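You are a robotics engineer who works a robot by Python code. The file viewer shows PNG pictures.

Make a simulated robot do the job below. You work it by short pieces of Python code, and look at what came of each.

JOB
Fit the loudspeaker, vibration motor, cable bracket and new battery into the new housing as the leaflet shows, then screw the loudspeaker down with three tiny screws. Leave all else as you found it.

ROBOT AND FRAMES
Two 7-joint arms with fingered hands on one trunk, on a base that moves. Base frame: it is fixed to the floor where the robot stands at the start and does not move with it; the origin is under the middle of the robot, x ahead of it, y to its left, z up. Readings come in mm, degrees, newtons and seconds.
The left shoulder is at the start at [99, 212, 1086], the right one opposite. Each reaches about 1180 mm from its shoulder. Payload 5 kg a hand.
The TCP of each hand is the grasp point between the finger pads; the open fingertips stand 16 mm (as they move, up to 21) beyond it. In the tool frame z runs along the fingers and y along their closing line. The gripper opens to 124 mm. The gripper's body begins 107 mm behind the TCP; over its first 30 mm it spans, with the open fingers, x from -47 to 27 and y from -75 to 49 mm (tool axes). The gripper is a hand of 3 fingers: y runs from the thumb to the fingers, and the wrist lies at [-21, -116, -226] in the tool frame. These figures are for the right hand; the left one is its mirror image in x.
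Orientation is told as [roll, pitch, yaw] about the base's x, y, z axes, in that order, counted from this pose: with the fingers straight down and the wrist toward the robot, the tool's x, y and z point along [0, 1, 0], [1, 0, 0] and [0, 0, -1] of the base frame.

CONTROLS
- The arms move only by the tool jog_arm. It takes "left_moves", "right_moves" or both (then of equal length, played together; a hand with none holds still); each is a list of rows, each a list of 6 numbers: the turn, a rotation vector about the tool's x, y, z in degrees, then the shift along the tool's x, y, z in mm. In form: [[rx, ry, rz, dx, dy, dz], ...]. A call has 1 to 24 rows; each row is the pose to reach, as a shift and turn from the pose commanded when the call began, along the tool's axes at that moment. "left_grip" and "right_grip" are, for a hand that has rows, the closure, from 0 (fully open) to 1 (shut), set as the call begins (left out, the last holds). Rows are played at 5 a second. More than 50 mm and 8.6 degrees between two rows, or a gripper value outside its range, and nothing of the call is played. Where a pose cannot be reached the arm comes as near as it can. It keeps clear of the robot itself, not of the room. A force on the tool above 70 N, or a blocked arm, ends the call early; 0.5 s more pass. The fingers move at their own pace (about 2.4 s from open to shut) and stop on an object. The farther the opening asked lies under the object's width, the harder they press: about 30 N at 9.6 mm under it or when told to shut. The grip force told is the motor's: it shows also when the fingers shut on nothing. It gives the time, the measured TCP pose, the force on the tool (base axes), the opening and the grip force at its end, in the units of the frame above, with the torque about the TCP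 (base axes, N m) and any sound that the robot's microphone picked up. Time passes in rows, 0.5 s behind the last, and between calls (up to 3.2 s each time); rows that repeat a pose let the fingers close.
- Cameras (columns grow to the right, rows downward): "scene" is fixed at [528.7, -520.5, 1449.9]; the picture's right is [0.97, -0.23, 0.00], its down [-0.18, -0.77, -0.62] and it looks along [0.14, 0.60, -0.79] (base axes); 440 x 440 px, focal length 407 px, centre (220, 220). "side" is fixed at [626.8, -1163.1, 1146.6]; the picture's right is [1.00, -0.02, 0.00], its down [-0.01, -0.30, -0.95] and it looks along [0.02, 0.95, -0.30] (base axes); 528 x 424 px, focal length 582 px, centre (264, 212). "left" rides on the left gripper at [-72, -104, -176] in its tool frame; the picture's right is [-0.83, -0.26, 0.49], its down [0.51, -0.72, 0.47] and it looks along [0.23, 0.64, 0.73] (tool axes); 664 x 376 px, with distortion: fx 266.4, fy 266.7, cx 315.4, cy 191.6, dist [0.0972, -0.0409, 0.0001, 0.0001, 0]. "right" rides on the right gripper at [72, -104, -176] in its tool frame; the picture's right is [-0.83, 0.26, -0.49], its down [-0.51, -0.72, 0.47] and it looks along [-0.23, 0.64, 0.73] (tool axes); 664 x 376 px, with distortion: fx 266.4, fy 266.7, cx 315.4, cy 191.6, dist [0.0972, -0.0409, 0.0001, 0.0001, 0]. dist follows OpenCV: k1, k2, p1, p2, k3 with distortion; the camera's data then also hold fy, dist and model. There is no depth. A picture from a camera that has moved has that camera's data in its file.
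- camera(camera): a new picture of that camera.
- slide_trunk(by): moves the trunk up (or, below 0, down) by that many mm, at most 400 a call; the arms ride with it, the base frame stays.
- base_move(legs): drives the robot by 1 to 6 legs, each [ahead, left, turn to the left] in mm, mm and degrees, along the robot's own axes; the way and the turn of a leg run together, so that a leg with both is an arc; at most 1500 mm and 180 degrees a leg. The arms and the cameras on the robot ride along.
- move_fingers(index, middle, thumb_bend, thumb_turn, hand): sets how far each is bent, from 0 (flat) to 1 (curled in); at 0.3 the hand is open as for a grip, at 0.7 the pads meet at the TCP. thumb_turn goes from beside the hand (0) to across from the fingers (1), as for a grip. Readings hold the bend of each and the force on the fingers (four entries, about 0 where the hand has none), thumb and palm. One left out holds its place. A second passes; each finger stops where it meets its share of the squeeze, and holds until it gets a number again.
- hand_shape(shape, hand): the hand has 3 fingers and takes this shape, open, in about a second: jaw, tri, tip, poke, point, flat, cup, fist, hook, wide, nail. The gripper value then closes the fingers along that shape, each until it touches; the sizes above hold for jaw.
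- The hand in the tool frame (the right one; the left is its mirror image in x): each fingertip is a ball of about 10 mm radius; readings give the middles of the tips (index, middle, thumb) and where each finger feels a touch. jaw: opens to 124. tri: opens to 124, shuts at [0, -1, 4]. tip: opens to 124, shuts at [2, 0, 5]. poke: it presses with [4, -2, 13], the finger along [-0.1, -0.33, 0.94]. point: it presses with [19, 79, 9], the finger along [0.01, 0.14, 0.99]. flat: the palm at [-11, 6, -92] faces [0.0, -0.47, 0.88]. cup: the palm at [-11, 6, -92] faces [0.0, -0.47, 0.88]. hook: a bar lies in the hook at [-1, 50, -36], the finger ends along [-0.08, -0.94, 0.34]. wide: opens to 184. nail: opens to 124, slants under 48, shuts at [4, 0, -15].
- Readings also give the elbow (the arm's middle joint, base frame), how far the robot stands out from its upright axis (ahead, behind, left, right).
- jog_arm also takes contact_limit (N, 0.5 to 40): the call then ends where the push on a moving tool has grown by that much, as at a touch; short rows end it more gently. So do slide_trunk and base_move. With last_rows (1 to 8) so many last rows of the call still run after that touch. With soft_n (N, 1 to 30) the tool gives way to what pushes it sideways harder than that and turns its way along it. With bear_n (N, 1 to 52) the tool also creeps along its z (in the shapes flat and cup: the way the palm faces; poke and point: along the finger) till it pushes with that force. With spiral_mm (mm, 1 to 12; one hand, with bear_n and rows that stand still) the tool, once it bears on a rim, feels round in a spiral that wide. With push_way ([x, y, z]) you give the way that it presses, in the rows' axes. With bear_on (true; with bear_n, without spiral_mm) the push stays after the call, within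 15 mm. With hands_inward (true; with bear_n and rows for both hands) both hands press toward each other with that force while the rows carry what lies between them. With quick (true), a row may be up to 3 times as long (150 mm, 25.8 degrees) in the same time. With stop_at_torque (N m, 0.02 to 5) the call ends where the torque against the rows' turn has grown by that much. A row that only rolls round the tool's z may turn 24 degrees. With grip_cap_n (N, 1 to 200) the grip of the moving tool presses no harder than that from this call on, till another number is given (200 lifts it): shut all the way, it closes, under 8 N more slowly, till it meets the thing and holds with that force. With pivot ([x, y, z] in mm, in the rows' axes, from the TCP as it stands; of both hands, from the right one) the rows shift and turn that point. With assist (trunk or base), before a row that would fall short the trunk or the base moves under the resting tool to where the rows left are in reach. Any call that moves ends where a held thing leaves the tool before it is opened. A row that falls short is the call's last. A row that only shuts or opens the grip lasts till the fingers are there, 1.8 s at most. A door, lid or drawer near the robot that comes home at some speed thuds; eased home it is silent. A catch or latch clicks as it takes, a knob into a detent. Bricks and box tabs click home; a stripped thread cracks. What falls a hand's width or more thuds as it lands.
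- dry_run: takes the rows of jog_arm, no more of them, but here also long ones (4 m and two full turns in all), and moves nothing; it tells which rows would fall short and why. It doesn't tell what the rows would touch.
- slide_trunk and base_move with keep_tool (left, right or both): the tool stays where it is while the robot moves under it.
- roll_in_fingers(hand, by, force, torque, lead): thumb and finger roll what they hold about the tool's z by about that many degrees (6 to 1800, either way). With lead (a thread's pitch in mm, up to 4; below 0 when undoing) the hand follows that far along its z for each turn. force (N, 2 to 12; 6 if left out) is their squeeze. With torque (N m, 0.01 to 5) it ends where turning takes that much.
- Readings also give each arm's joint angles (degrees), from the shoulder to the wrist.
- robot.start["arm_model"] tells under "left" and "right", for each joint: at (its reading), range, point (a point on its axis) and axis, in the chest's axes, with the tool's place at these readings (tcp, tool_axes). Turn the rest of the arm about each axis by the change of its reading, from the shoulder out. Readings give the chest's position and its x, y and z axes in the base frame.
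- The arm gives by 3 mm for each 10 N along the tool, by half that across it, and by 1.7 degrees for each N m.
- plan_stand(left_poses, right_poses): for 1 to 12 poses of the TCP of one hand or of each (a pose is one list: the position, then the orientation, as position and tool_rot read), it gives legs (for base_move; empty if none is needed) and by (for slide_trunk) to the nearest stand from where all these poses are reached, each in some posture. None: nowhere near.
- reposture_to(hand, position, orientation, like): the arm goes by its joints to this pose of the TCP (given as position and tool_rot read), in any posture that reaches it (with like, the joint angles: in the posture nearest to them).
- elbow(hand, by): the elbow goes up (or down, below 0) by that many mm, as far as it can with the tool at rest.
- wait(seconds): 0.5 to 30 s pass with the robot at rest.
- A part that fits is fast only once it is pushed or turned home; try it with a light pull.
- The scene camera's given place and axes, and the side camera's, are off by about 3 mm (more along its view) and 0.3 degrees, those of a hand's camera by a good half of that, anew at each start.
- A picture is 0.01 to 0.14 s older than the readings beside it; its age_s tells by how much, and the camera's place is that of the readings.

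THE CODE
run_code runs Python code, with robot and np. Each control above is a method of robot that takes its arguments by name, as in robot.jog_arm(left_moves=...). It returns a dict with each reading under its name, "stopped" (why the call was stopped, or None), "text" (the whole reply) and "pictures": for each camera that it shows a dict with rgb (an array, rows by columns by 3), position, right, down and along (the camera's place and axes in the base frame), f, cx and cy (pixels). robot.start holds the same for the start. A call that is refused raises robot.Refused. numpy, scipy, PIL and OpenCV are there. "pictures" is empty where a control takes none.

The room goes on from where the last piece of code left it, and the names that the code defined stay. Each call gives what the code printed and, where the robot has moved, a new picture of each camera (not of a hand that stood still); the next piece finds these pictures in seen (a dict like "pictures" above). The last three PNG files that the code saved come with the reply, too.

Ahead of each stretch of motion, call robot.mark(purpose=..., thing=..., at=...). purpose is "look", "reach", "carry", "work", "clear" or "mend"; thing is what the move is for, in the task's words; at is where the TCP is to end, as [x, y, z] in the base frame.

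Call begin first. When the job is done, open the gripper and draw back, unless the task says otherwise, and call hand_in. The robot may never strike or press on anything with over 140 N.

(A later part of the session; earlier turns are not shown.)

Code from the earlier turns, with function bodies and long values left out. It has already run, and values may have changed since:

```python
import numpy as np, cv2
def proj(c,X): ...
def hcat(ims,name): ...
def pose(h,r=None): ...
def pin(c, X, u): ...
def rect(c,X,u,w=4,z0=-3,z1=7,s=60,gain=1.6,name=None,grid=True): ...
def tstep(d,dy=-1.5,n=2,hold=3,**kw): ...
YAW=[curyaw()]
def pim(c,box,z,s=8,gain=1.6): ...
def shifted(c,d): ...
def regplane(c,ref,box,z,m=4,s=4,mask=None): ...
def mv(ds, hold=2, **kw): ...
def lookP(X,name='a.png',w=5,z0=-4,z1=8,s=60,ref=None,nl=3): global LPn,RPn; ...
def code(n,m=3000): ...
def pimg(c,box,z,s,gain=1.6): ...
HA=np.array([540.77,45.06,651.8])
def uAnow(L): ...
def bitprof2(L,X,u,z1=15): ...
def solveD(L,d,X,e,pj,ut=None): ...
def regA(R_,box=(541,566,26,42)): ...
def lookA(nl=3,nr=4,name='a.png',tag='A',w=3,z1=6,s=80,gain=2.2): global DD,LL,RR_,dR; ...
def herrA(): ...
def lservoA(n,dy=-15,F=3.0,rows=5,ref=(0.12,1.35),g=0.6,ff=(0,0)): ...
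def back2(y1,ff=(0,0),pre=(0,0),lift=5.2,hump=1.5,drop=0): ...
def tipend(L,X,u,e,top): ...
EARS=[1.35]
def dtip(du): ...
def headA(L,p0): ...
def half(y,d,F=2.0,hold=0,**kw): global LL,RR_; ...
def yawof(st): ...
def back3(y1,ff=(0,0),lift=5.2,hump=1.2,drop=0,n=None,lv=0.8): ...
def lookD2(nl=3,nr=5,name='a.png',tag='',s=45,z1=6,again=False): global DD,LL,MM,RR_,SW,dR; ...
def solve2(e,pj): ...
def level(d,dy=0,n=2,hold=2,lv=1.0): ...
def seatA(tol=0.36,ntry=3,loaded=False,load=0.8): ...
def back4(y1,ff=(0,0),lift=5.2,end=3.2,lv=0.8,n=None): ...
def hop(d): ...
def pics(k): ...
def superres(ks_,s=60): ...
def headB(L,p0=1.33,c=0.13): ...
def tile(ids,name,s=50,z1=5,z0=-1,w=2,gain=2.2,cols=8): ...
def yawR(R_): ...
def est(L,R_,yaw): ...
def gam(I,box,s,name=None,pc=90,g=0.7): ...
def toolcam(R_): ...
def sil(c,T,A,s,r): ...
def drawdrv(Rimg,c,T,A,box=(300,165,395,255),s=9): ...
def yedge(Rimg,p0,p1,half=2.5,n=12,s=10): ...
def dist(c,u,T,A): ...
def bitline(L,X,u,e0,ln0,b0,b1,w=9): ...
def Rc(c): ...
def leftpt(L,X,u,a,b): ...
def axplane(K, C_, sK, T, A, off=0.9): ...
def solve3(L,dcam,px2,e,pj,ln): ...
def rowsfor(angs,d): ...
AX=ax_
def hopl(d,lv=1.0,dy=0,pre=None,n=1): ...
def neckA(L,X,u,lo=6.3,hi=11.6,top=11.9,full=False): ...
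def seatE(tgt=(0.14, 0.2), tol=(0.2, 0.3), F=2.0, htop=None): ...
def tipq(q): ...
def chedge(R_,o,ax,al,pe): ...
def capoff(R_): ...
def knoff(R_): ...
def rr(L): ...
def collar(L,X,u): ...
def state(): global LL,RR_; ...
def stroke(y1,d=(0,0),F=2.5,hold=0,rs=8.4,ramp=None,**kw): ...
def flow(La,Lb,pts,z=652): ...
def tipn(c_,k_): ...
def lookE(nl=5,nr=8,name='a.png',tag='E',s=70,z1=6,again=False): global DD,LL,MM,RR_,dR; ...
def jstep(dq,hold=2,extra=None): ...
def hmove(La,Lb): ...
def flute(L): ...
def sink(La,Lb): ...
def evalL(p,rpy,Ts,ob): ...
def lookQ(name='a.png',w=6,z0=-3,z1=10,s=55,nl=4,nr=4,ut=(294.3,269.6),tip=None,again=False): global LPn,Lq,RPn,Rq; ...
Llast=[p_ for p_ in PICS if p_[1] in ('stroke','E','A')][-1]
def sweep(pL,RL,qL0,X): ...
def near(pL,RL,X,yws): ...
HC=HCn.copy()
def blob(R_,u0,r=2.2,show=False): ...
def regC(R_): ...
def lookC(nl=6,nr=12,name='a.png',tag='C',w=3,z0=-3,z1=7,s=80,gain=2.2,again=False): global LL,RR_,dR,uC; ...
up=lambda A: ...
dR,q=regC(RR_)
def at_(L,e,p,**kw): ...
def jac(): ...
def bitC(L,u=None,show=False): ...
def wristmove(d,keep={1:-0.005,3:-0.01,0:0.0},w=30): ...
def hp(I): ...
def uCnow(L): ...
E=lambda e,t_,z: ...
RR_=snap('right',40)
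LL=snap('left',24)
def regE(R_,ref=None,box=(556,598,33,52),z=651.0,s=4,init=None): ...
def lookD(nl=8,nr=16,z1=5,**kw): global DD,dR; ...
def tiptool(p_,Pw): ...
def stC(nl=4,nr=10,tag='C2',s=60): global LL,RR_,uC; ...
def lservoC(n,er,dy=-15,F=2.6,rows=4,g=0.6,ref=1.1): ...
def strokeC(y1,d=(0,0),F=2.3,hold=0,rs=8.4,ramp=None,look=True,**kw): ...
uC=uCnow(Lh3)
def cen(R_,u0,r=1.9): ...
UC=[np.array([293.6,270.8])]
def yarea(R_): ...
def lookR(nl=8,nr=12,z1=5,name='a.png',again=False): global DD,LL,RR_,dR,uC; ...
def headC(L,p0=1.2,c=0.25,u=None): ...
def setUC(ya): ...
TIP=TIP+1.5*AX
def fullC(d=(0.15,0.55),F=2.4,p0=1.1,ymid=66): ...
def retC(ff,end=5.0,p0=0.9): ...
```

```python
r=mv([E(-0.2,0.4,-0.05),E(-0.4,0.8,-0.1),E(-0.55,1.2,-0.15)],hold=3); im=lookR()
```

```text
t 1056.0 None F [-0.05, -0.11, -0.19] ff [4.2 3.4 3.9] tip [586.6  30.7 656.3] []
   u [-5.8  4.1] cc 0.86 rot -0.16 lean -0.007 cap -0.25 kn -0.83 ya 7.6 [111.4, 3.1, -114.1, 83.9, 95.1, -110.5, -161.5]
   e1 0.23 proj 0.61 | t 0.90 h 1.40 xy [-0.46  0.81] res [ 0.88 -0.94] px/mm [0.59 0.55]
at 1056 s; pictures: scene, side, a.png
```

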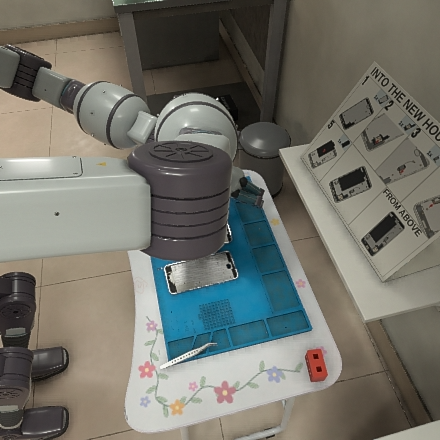

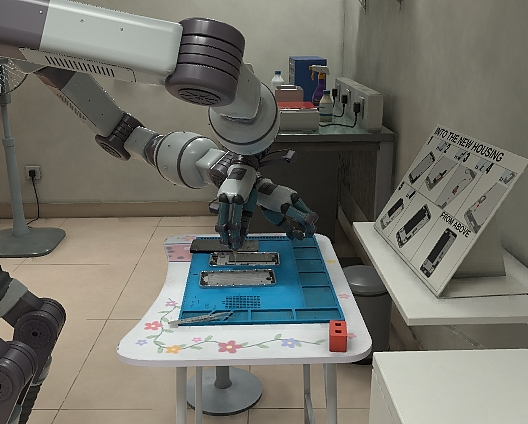

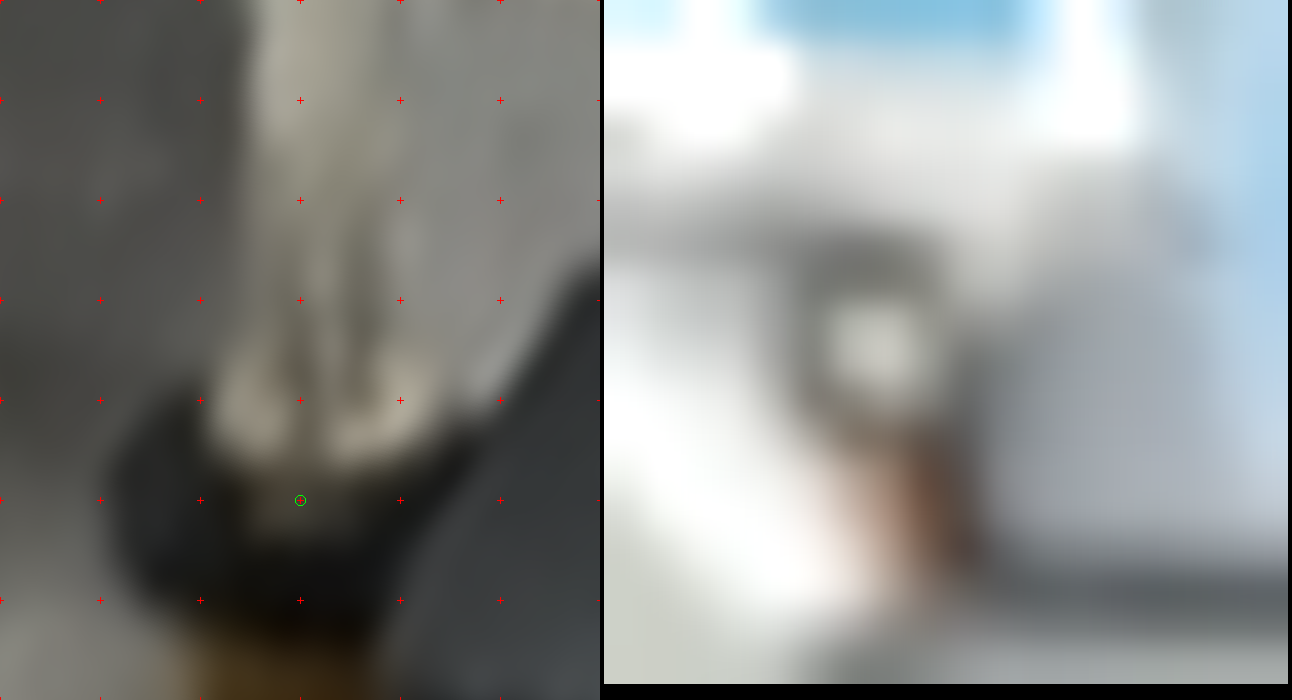

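```python
robot.mark(purpose='work',thing='third tiny screw (drive it)',at=[float(x) for x in pose('right')[0]+[0,0,-1.2]])
r=tstep(E(0.1,-0.25,-1.1),dy=-5,n=3,hold=1); YAW[0]=241; er,e,pj,im=stC(nl=6,s=90); print(yarea(RR_)); im.save('b.png')
if abs(e-0.25)<0.15 and pj<0.8: er=fullC(d=(0.2,-0.3),p0=0.85)
```

```text
t 1057.0 yaw -118.7 None F None ff [4.3 3.3 4. ]
   yaw 241 u [-5.6  4.4] e1 0.25 pj 0.68 lean -0.002 (hand -0.009) cap -0.26 kn -0.68 | off e1 -0.33 n 0.62 err [ 0.44 -0.39] F None
23.34900665283203
t 1061.7 yaw 65.6 None F [0.9, 0.2, 2.7] ff [4.7 4.4 4.7] tip [584.4  29.8 655.8] []
   yaw 66 u [-5.8  5.6] e1 0.33 pj 0.65 lean 0.023 (hand -0.008) cap -2.33 kn -0.38 | off e1 0.78 n -0.44 err [-0.54 -0.83] F None
   ya 46 head [1.28 0.26 0.37 0.77]
t 1064.4 yaw -23.9 None F [-1.0, 0.6, 3.5] ff [4.9 4.  4.8] tip [585.4  29.3 655.1] []
   yaw -24 u [-6.1  4.5] e1 0.33 pj 0.62 lean 0.019 (hand -0.009) cap -2.33 kn -0.98 | off e1 0.62 n -0.87 err [-0.51 -0.56] F None
   ya 1 head [1.29 0.32 0.27 0.81]
at 1064 s; pictures: scene, right, side, b.png, a.png
```

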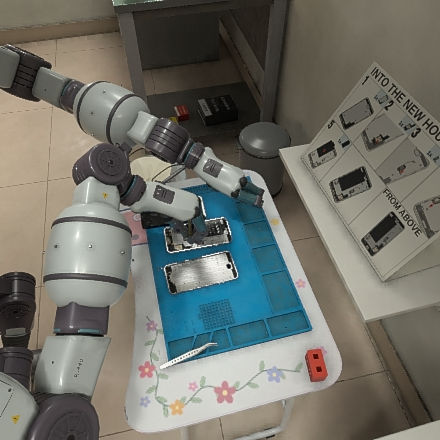

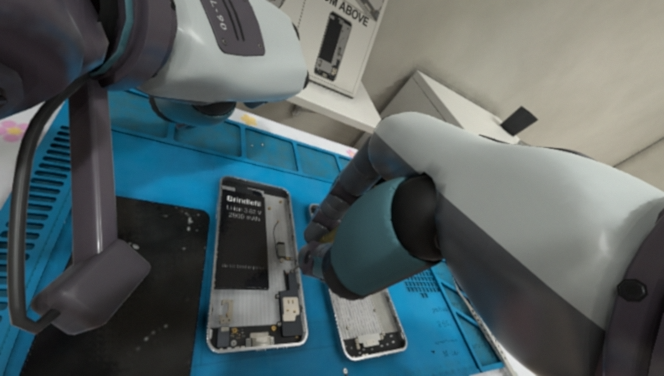

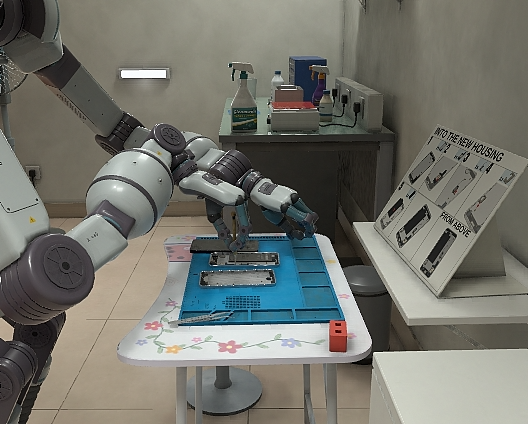

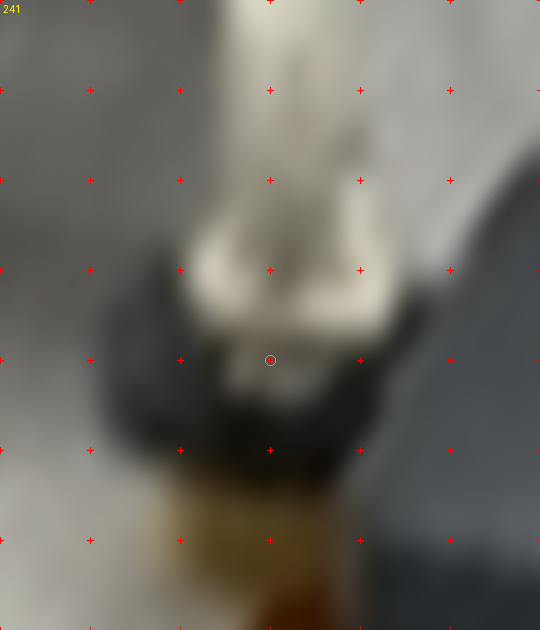

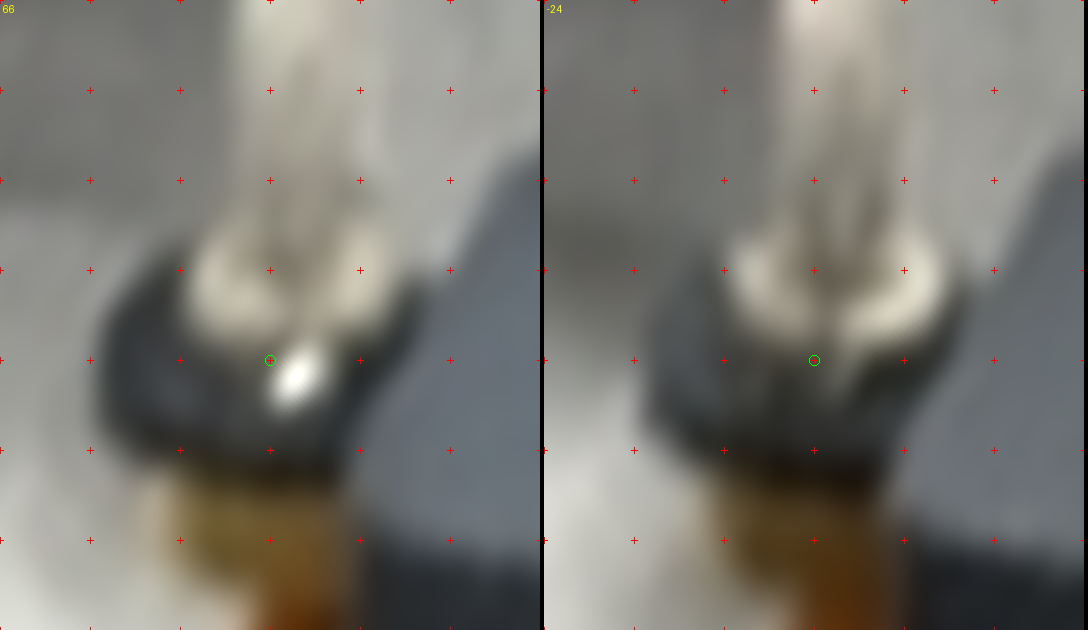

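```python
retC((-0.25,-0.35),end=5.2,p0=0.78)
```

```text
BACK t 1069.5 yaw 246.1 lean [-0. -0.] None ff [4.  3.4 4. ] tip [586.9  27.6 659.7] elbow [553.5, -206.6, 1098.9] []
   u [-5.5  4. ] cc 0.84 rot -0.17 lean 0.007 cap 0.84 kn -0.76 ya 17.6 [111.7, 3.5, -114.1, 84.5, 95.3, -110.1, -161.4]
   e1 0.13 proj 4.00 | t -1.07 h 4.16 xy [ 0.15 -1.07] res [ 1.88 -1.97] px/mm [0.6  0.57]
head px [290.8  275.06] [290.56 275.06] [1.41 0.22 0.29 0.82]
   e1 0.13 proj 4.00 | t -1.71 h 3.70 xy [ 0.31 -1.68] res [ 1.93 -2.02] px/mm [0.6  0.57]
   e1 0.13 proj 4.00 | t -1.88 h 3.57 xy [ 0.36 -1.85] res [ 1.82 -1.91] px/mm [0.6  0.57]
at 1069 s; pictures: scene, right, side, a.png
```

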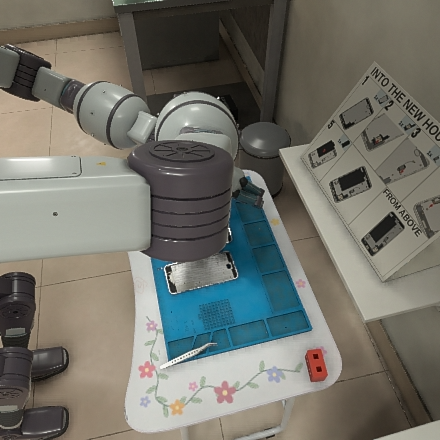

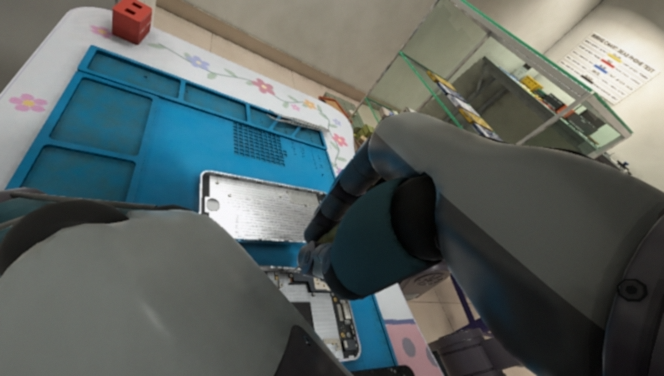

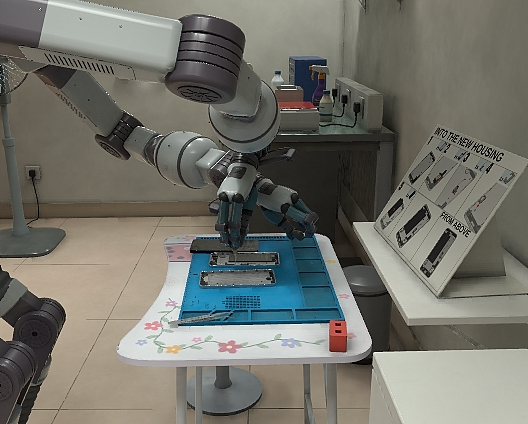

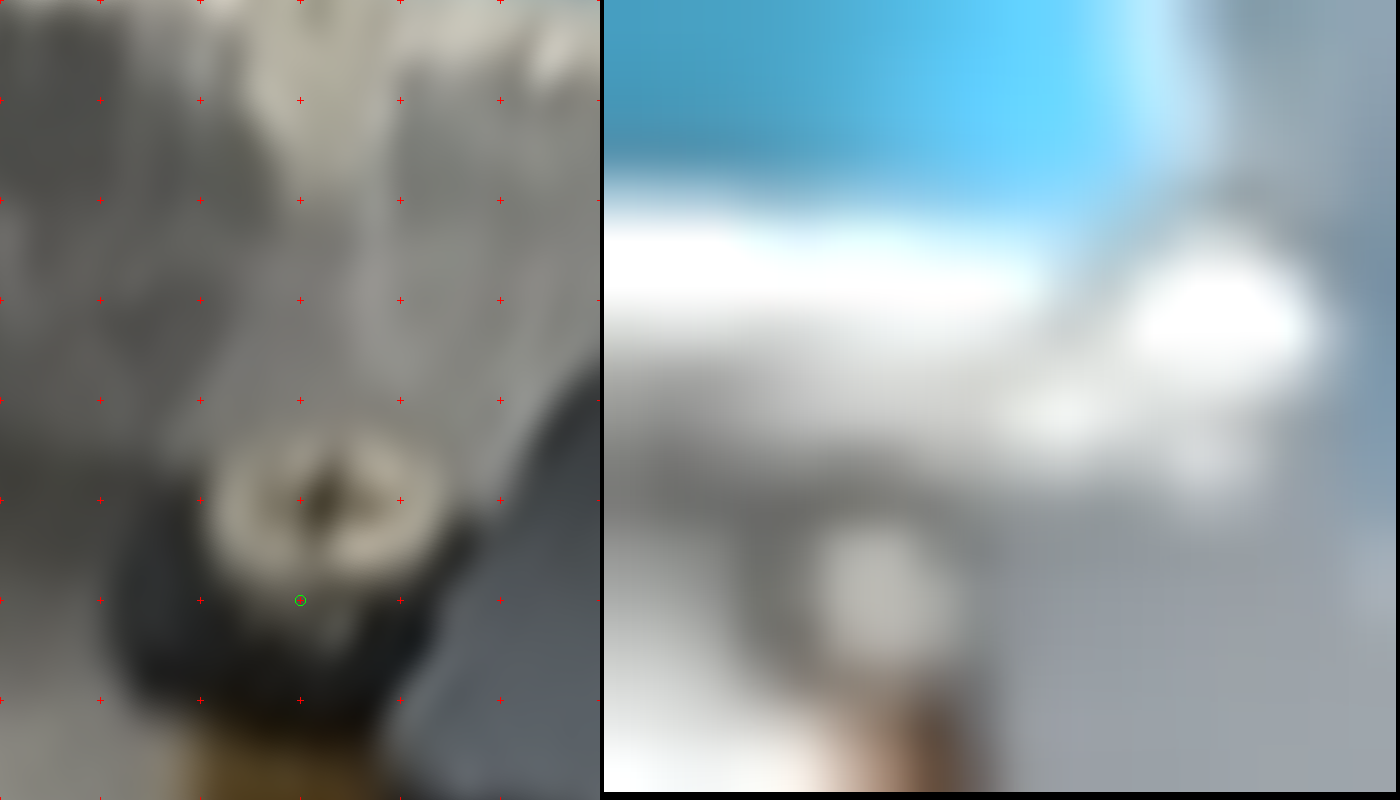

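```python
UC[0]=np.array([291.25,272.55])
robot.mark(purpose='reach',thing='third tiny screw (set the bit in its recess)',at=[float(x) for x in pose('right')[0]+E(0.1,1.5,-3.1)])
r=mv([E(0.08,0.5,-0.6),E(0.15,0.85,-1.4)],hold=3); im=lookR()
```

```text
t 1070.5 None F [0.11, 0.07, -0.68] ff [4.1 3.4 4. ] tip [584.4  29.9 659.7] []
   u [-5.6  4.2] cc 0.92 rot 0.34 lean 0.010 cap -2.48 kn -0.98 ya 17.6 [111.6, 3.4, -114.1, 84.5, 95.2, -110.1, -161.2]
   e1 1.00 proj 2.08 | t 0.62 h 3.01 xy [-1.13  0.33] res [-0.15  0.16] px/mm [0.59 0.56]
at 1071 s; pictures: scene, side, a.png
```

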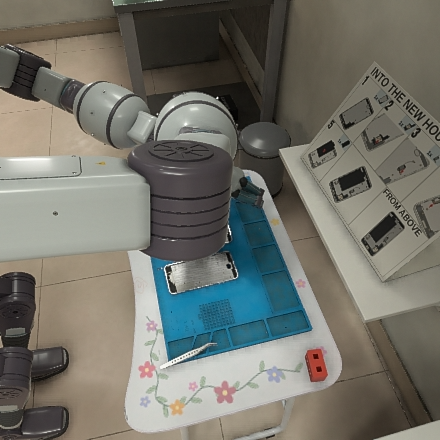

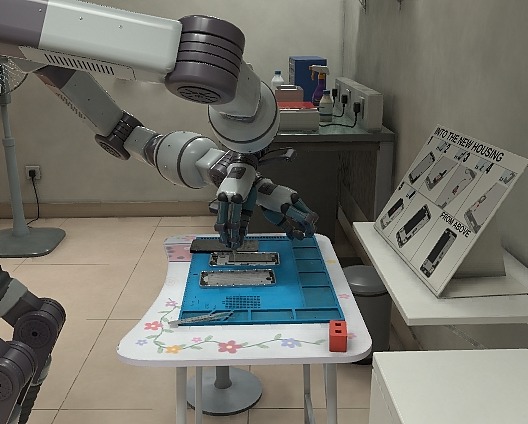

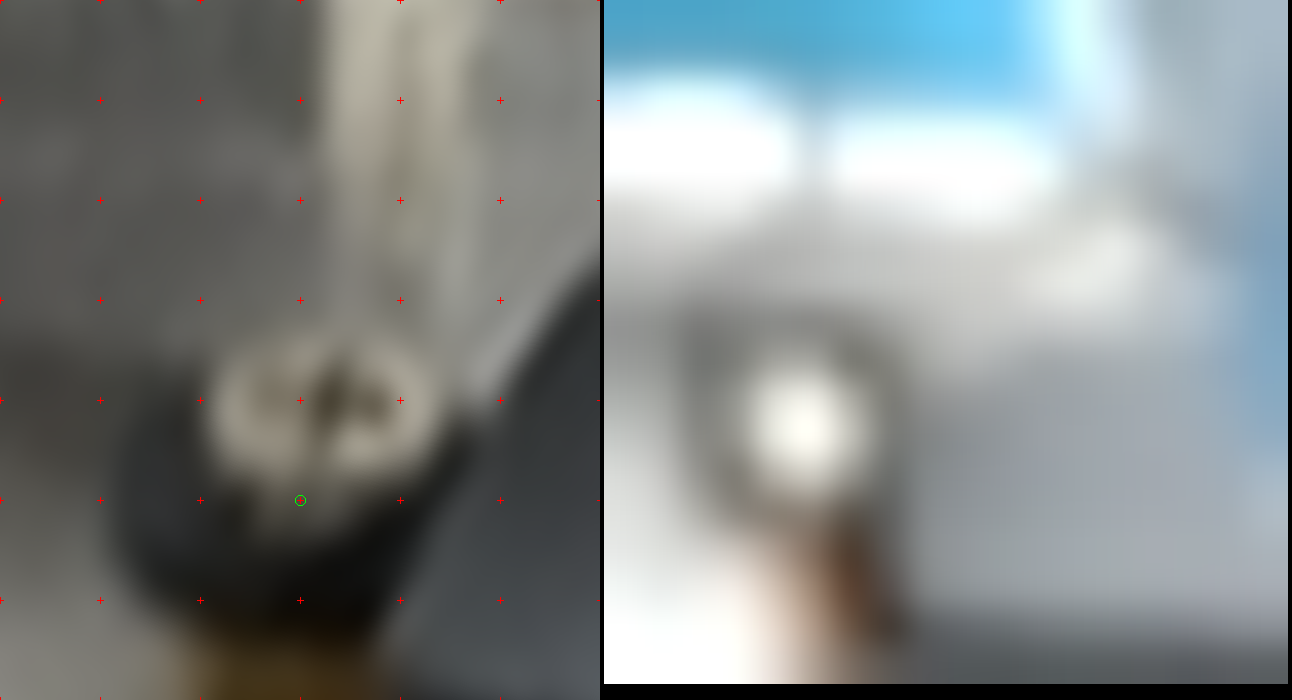

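```python
r=mv([E(-0.15,-0.08,-0.5),E(-0.3,-0.15,-1.0)],hold=3); im=lookR()
```

```text
t 1071.6 None F [-0.07, 0.11, -0.21] ff [4.1 3.4 4. ] tip [585.8  29.1 657. ] []
   u [-5.7  4.2] cc 0.92 rot -0.7 lean 0.009 cap 0.33 kn -0.95 ya 17.8 [111.5, 3.4, -114.1, 84.3, 95.1, -110.0, -161.4]
   e1 0.18 proj 1.15 | t 0.17 h 1.54 xy [-0.22  0.12] res [-0.37  0.39] px/mm [0.59 0.56]
at 1072 s; pictures: scene, side, a.png
```

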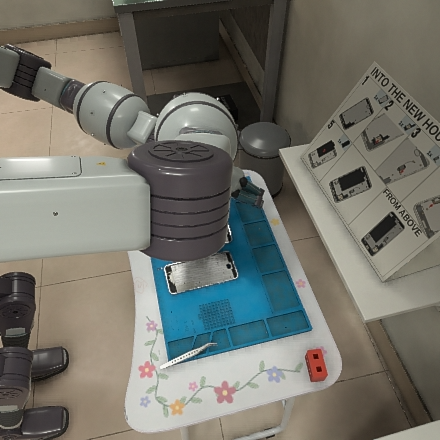

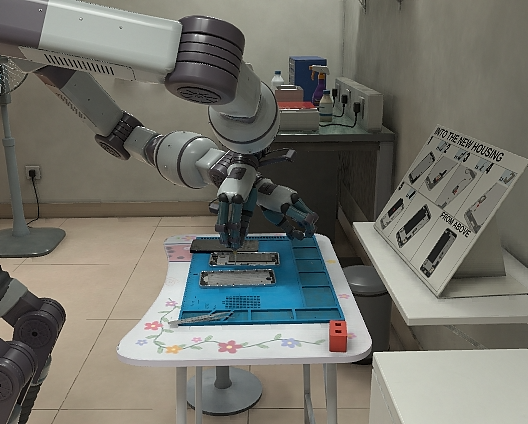

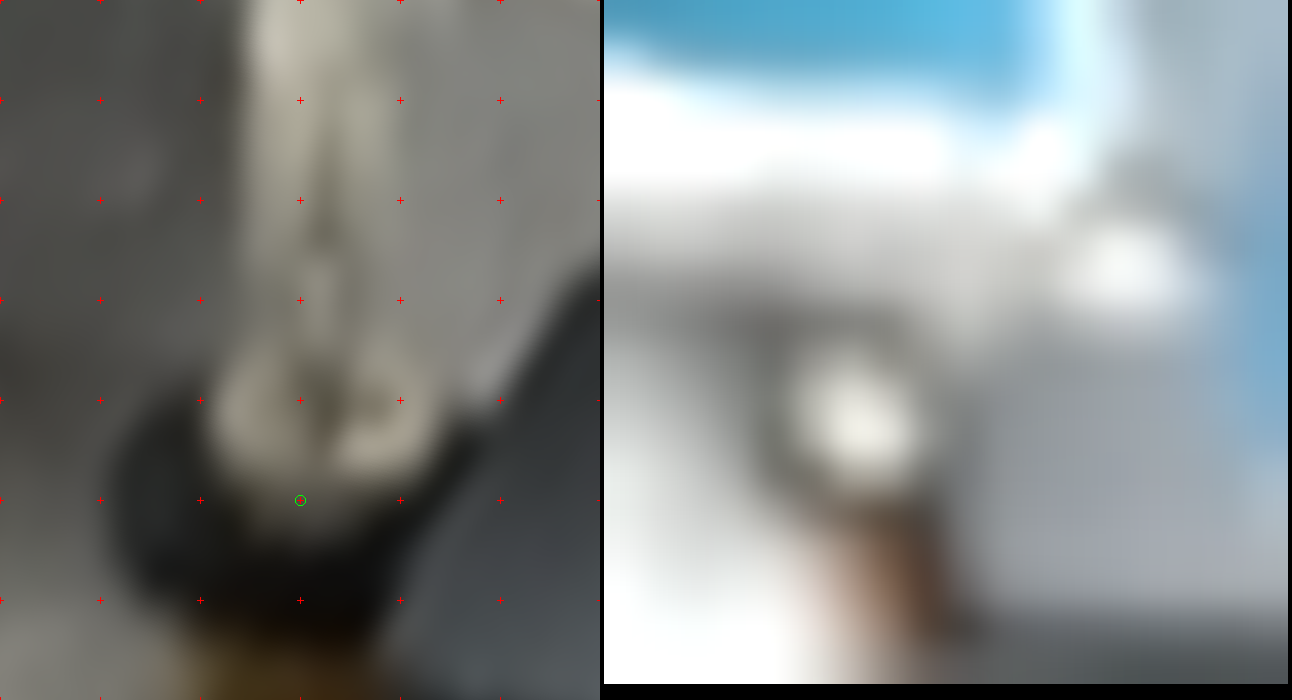

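```python
r=mv([E(0,0.04,-0.45),E(0,0.08,-0.9)],hold=2); im=lookR()
```

```text
t 1072.5 None F [-0.18, -0.14, 0.48] ff [4.2 3.3 4.1] tip [587.   28.7 656.6] []
   u [-5.8  4.3] cc 0.86 rot -0.66 lean 0.009 cap -0.23 kn -0.80 ya 18.9 [111.4, 3.4, -114.1, 84.2, 95.0, -110.0, -161.4]
   e1 0.19 proj 0.58 | t 0.02 h 0.73 xy [-0.19 -0.03] res [-0.46  0.48] px/mm [0.59 0.56]
at 1073 s; pictures: scene, side, a.png
```

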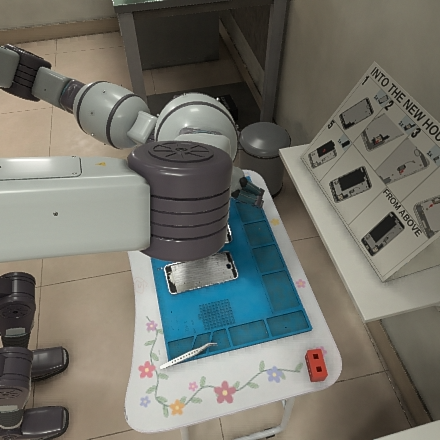

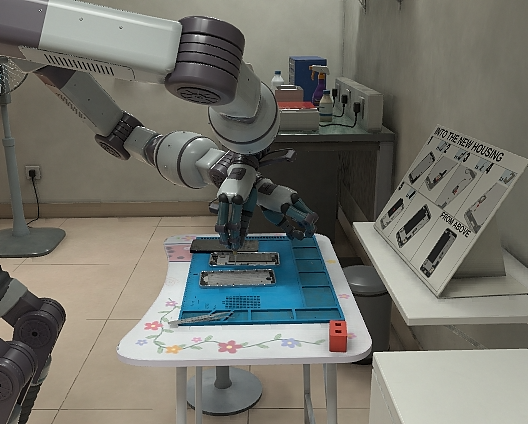

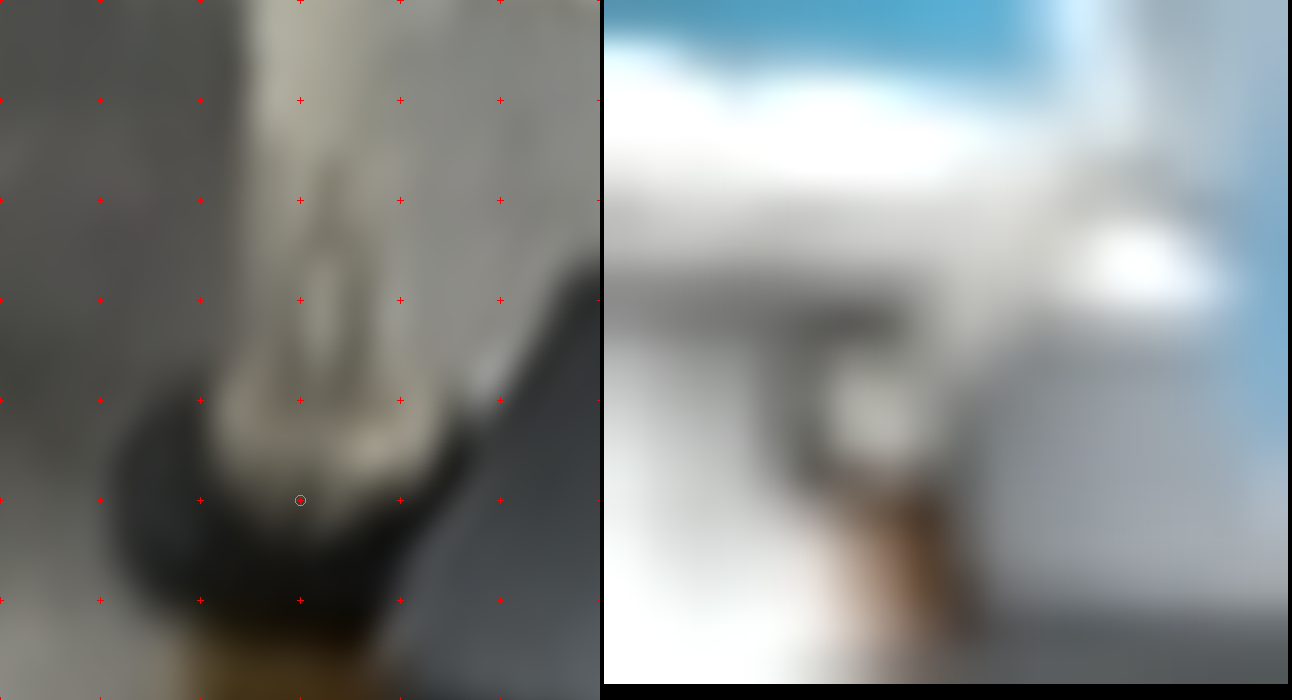

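```python
TIP=TIP+2.0*AX
er=fullC(d=(0.45,0.35),p0=0.72)
```

```text
t 1077.5 yaw 65.9 None F [0.5, 0.0, 2.4] ff [4.7 4.2 4.8] tip [584.3  30.8 654.7] []
   yaw 66 u [-6.   6.1] e1 0.35 pj 0.44 lean 0.004 (hand -0.001) cap -2.42 kn -0.74 | off e1 0.05 n -0.49 err [ 0.09 -0.47] F None
   ya 31 head [1.05 0.19 0.14 0.62]
t 1080.2 yaw -23.6 None F [0.8, 0.2, 2.7] ff [4.7 4.1 4.8] tip [586.   30.  655.2] []
   yaw -24 u [-5.6  3.8] e1 0.28 pj 0.47 lean -0.011 (hand 0.001) cap -2.12 kn -0.71 | off e1 -0.63 n -0.70 err [ 0.85 -1.47] F None
   ya 58 head [1.17 0.17 0.15 0.67]
at 1080 s; pictures: scene, right, side, a.png
```

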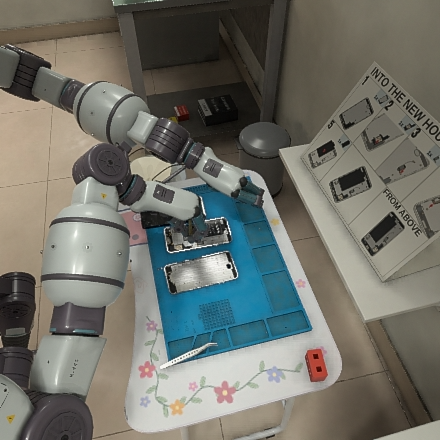

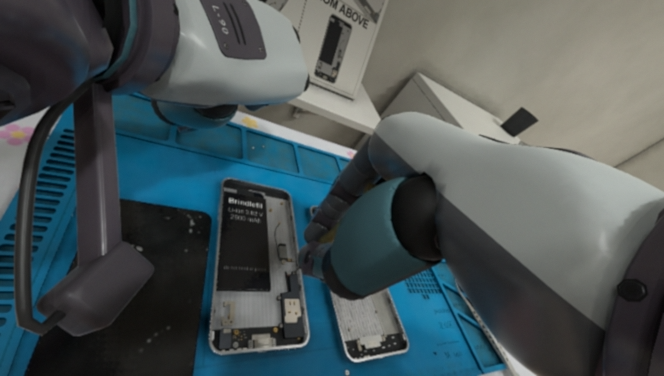

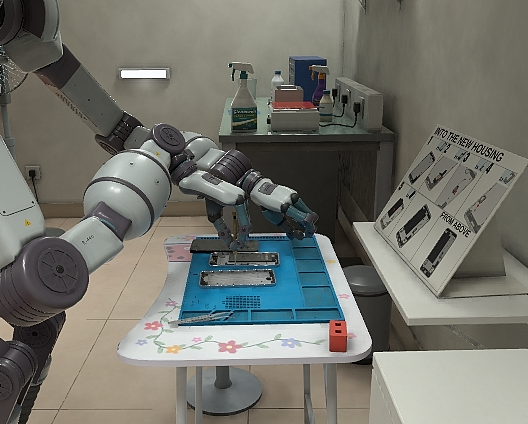

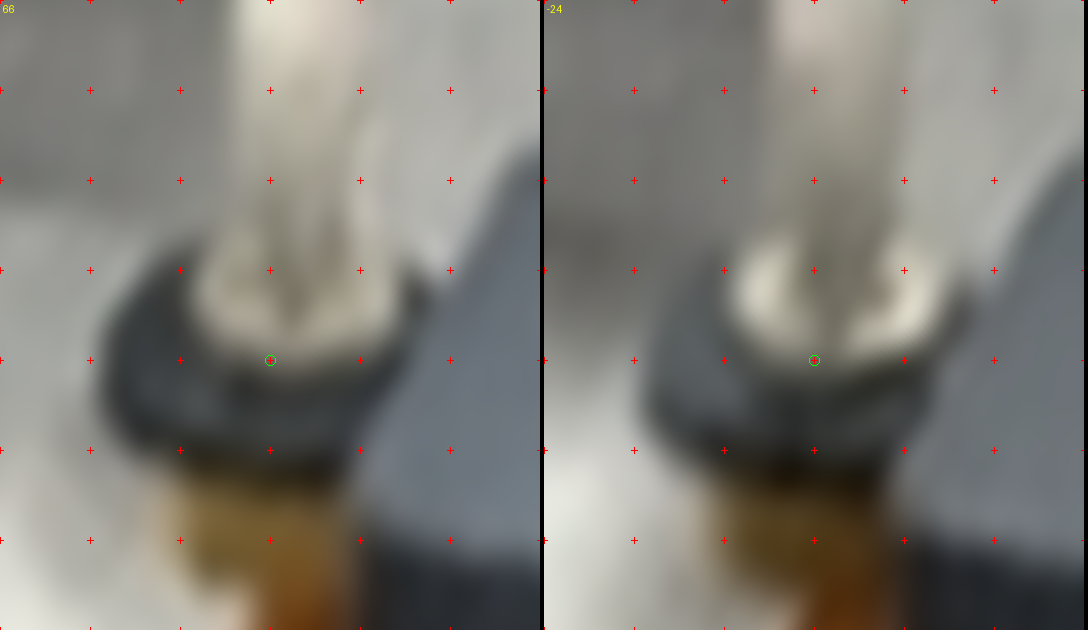

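```python
def setUC(ya): pass
retC((-1.5,-0.5),end=5.3,p0=0.62)
LA_=Llast[2]; a=rect(LA_,HA,uAnow(LA_),w=3,z0=-3,z1=3,s=100,gain=2.2); b=rect(LL,HC,uC,w=3,z0=-3,z1=3,s=100,gain=2.2); hcat([a,b],'b.png'); print(headB(LA_,EARS[0]),EARS)
```

```text
BACK t 1085.4 yaw 245.8 lean [-0.   -0.01] None ff [4.2 3.4 3.9] tip [584.4  29.2 659.5] elbow [552.8, -202.0, 1109.8] []
   u [-5.9  4. ] cc 0.84 rot 0.04 lean 0.010 cap 1.22 kn -0.90 ya 24.3 [113.1, 2.8, -115.6, 84.6, 97.0, -108.9, -161.1]
   e1 0.99 proj 2.80 | t 0.79 h 4.02 xy [-1.16  0.51] res [ 0.26 -0.27] px/mm [0.59 0.55]
head px [288.37 273.5 ] [288.54 273.65] [1.03 0.25 0.18 0.64]
   e1 0.99 proj 2.80 | t 0.79 h 4.02 xy [-1.16  0.51] res [ 0.26 -0.27] px/mm [0.59 0.55]
   e1 0.99 proj 2.80 | t 1.04 h 4.20 xy [-1.23  0.74] res [ 0.25 -0.27] px/mm [0.59 0.55]
[ 0.36 -3.66  4.02] [0.35]
at 1085 s; pictures: scene, right, side, a.png, b.png
```

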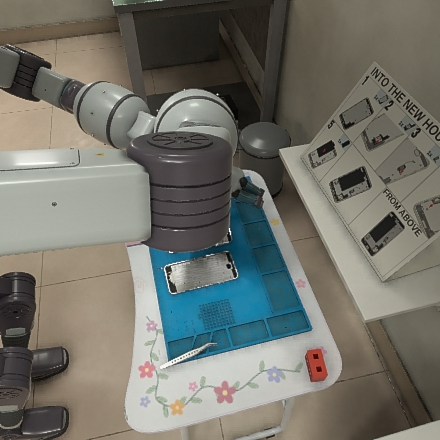

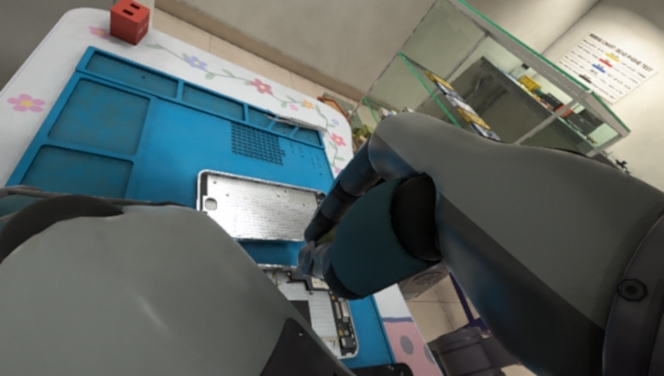

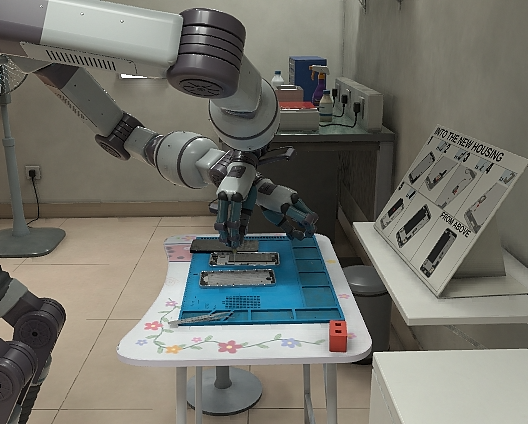

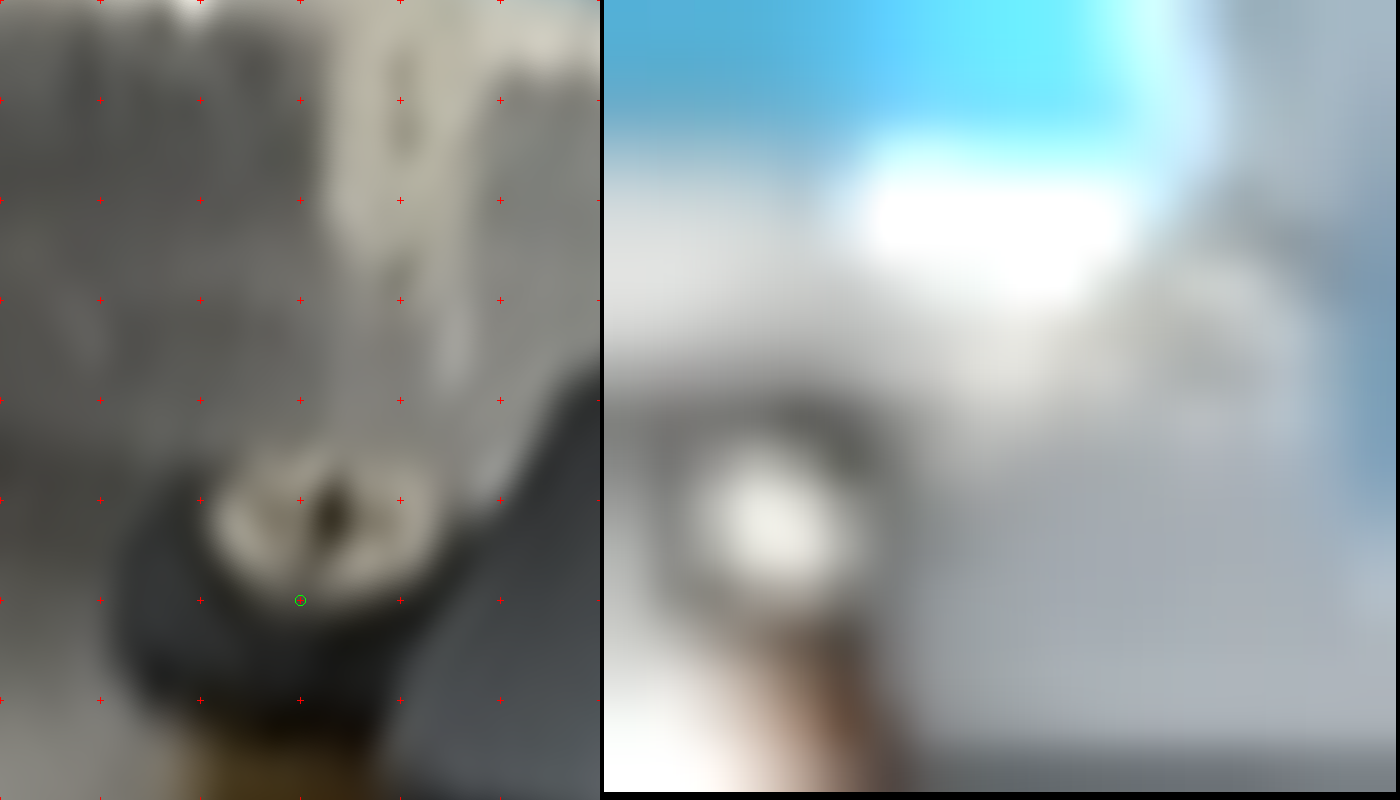

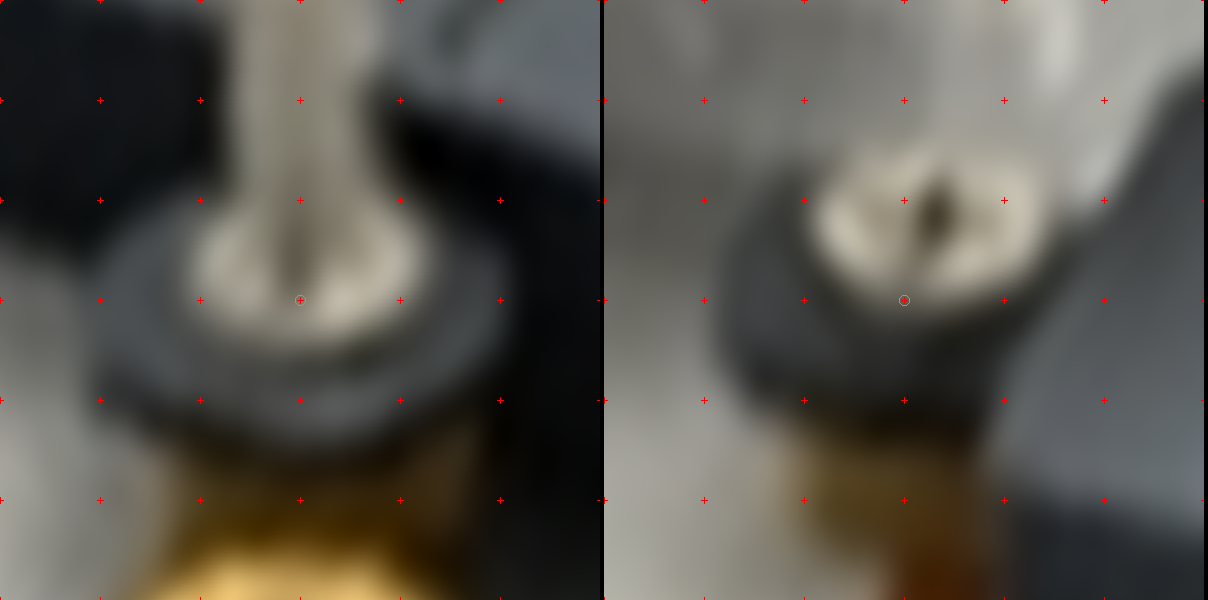

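```python
UC[0]=np.array([291.1,272.95])
robot.mark(purpose='reach',thing='third tiny screw (set the bit in its recess)',at=[float(x) for x in pose('right')[0]+E(-0.7,-1.0,-3.6)])
r=mv([E(-0.35,-0.35,-0.8),E(-0.65,-0.65,-1.7)],hold=3); im=lookR()
```

```text
t 1086.5 None F [0.06, 0.06, -0.24] ff [4.2 3.3 3.9] tip [585.3  29.8 657.1] []
   u [-5.6  4.2] cc 0.92 rot -0.97 lean 0.007 cap -2.51 kn -0.96 ya 22.9 [112.9, 2.8, -115.7, 84.2, 96.8, -108.8, -161.3]
   e1 0.08 proj 1.30 | t 0.47 h 1.94 xy [-0.2   0.43] res [-0.24  0.26] px/mm [0.59 0.55]
at 1087 s; pictures: scene, side, a.png
```

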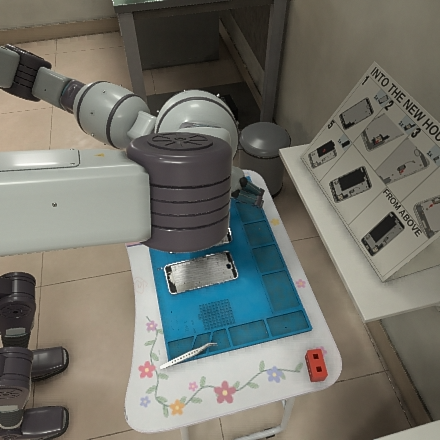

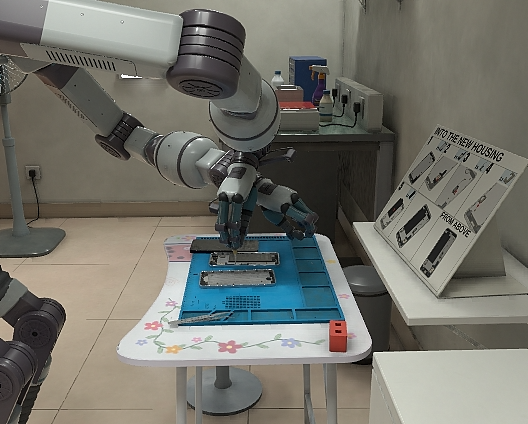

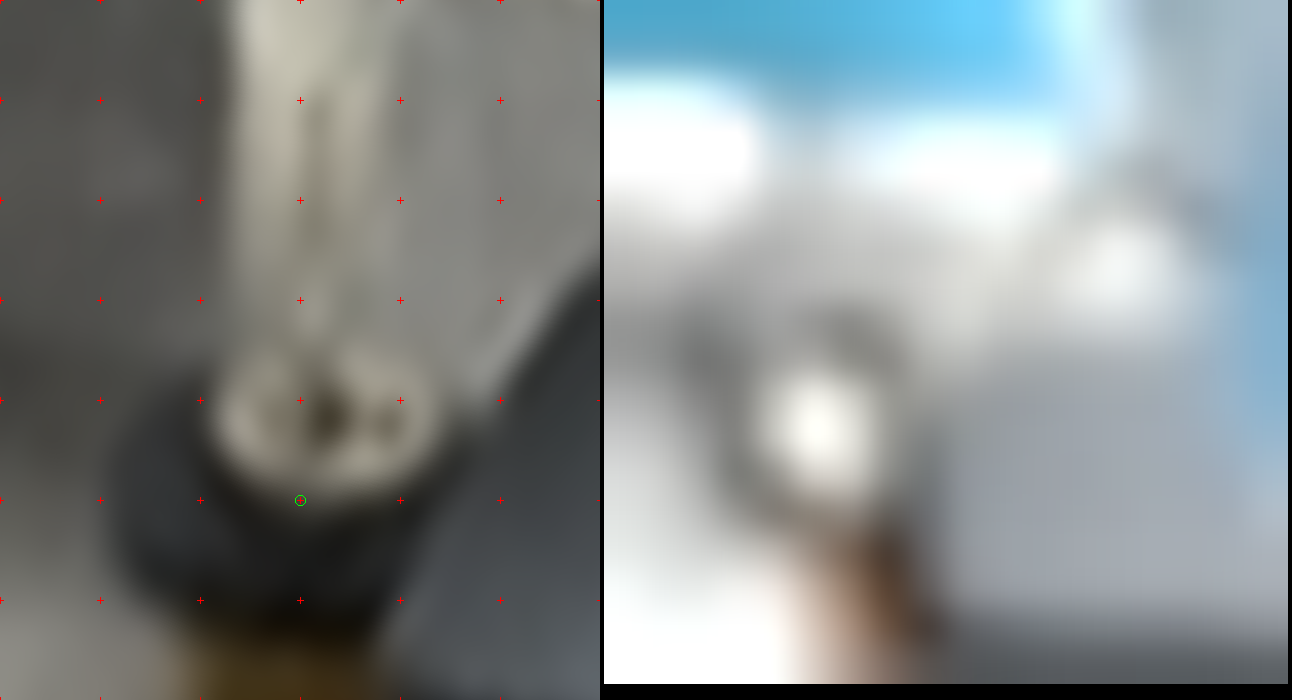

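```python
def lookS(p0=0.64):
    im=lookR(nr=16); Xh_=HC+E(0.22,0,(p0+0.1)/0.81); uh=cen(RR_,proj(dR,Xh_)); print('   head px',uh.round(2),proj(dR,Xh_).round(2)); e,ln,s=bitC(LL,uC); return solveD(LL,pin(dR,Xh_,uh),HC,e,s-6.52,UC[0])
r=mv([E(0.06,-0.2,-0.25),E(0.12,-0.35,-0.55)],hold=3); D=lookS()
```

```text
t 1087.6 None F [-0.14, -0.22, -0.46] ff [4.1 3.3 3.9] tip [585.3  27.6 657.5] []
   u [-5.7  4.2] cc 0.96 rot -0.12 lean 0.010 cap 0.15 kn -1.08 ya 23.5 [112.9, 2.9, -115.7, 84.4, 96.8, -108.8, -161.3]
   e1 0.52 proj 1.78 | t -0.51 h 1.82 xy [-0.37 -0.63] res [-0.02  0.02] px/mm [0.59 0.56]
   head px [290.74 273.84] [290.61 273.94]
   e1 0.52 proj 1.78 | t -0.54 h 1.80 xy [-0.37 -0.66] res [-0.14  0.15] px/mm [0.59 0.56]
at 1088 s; pictures: scene, side, a.png
```

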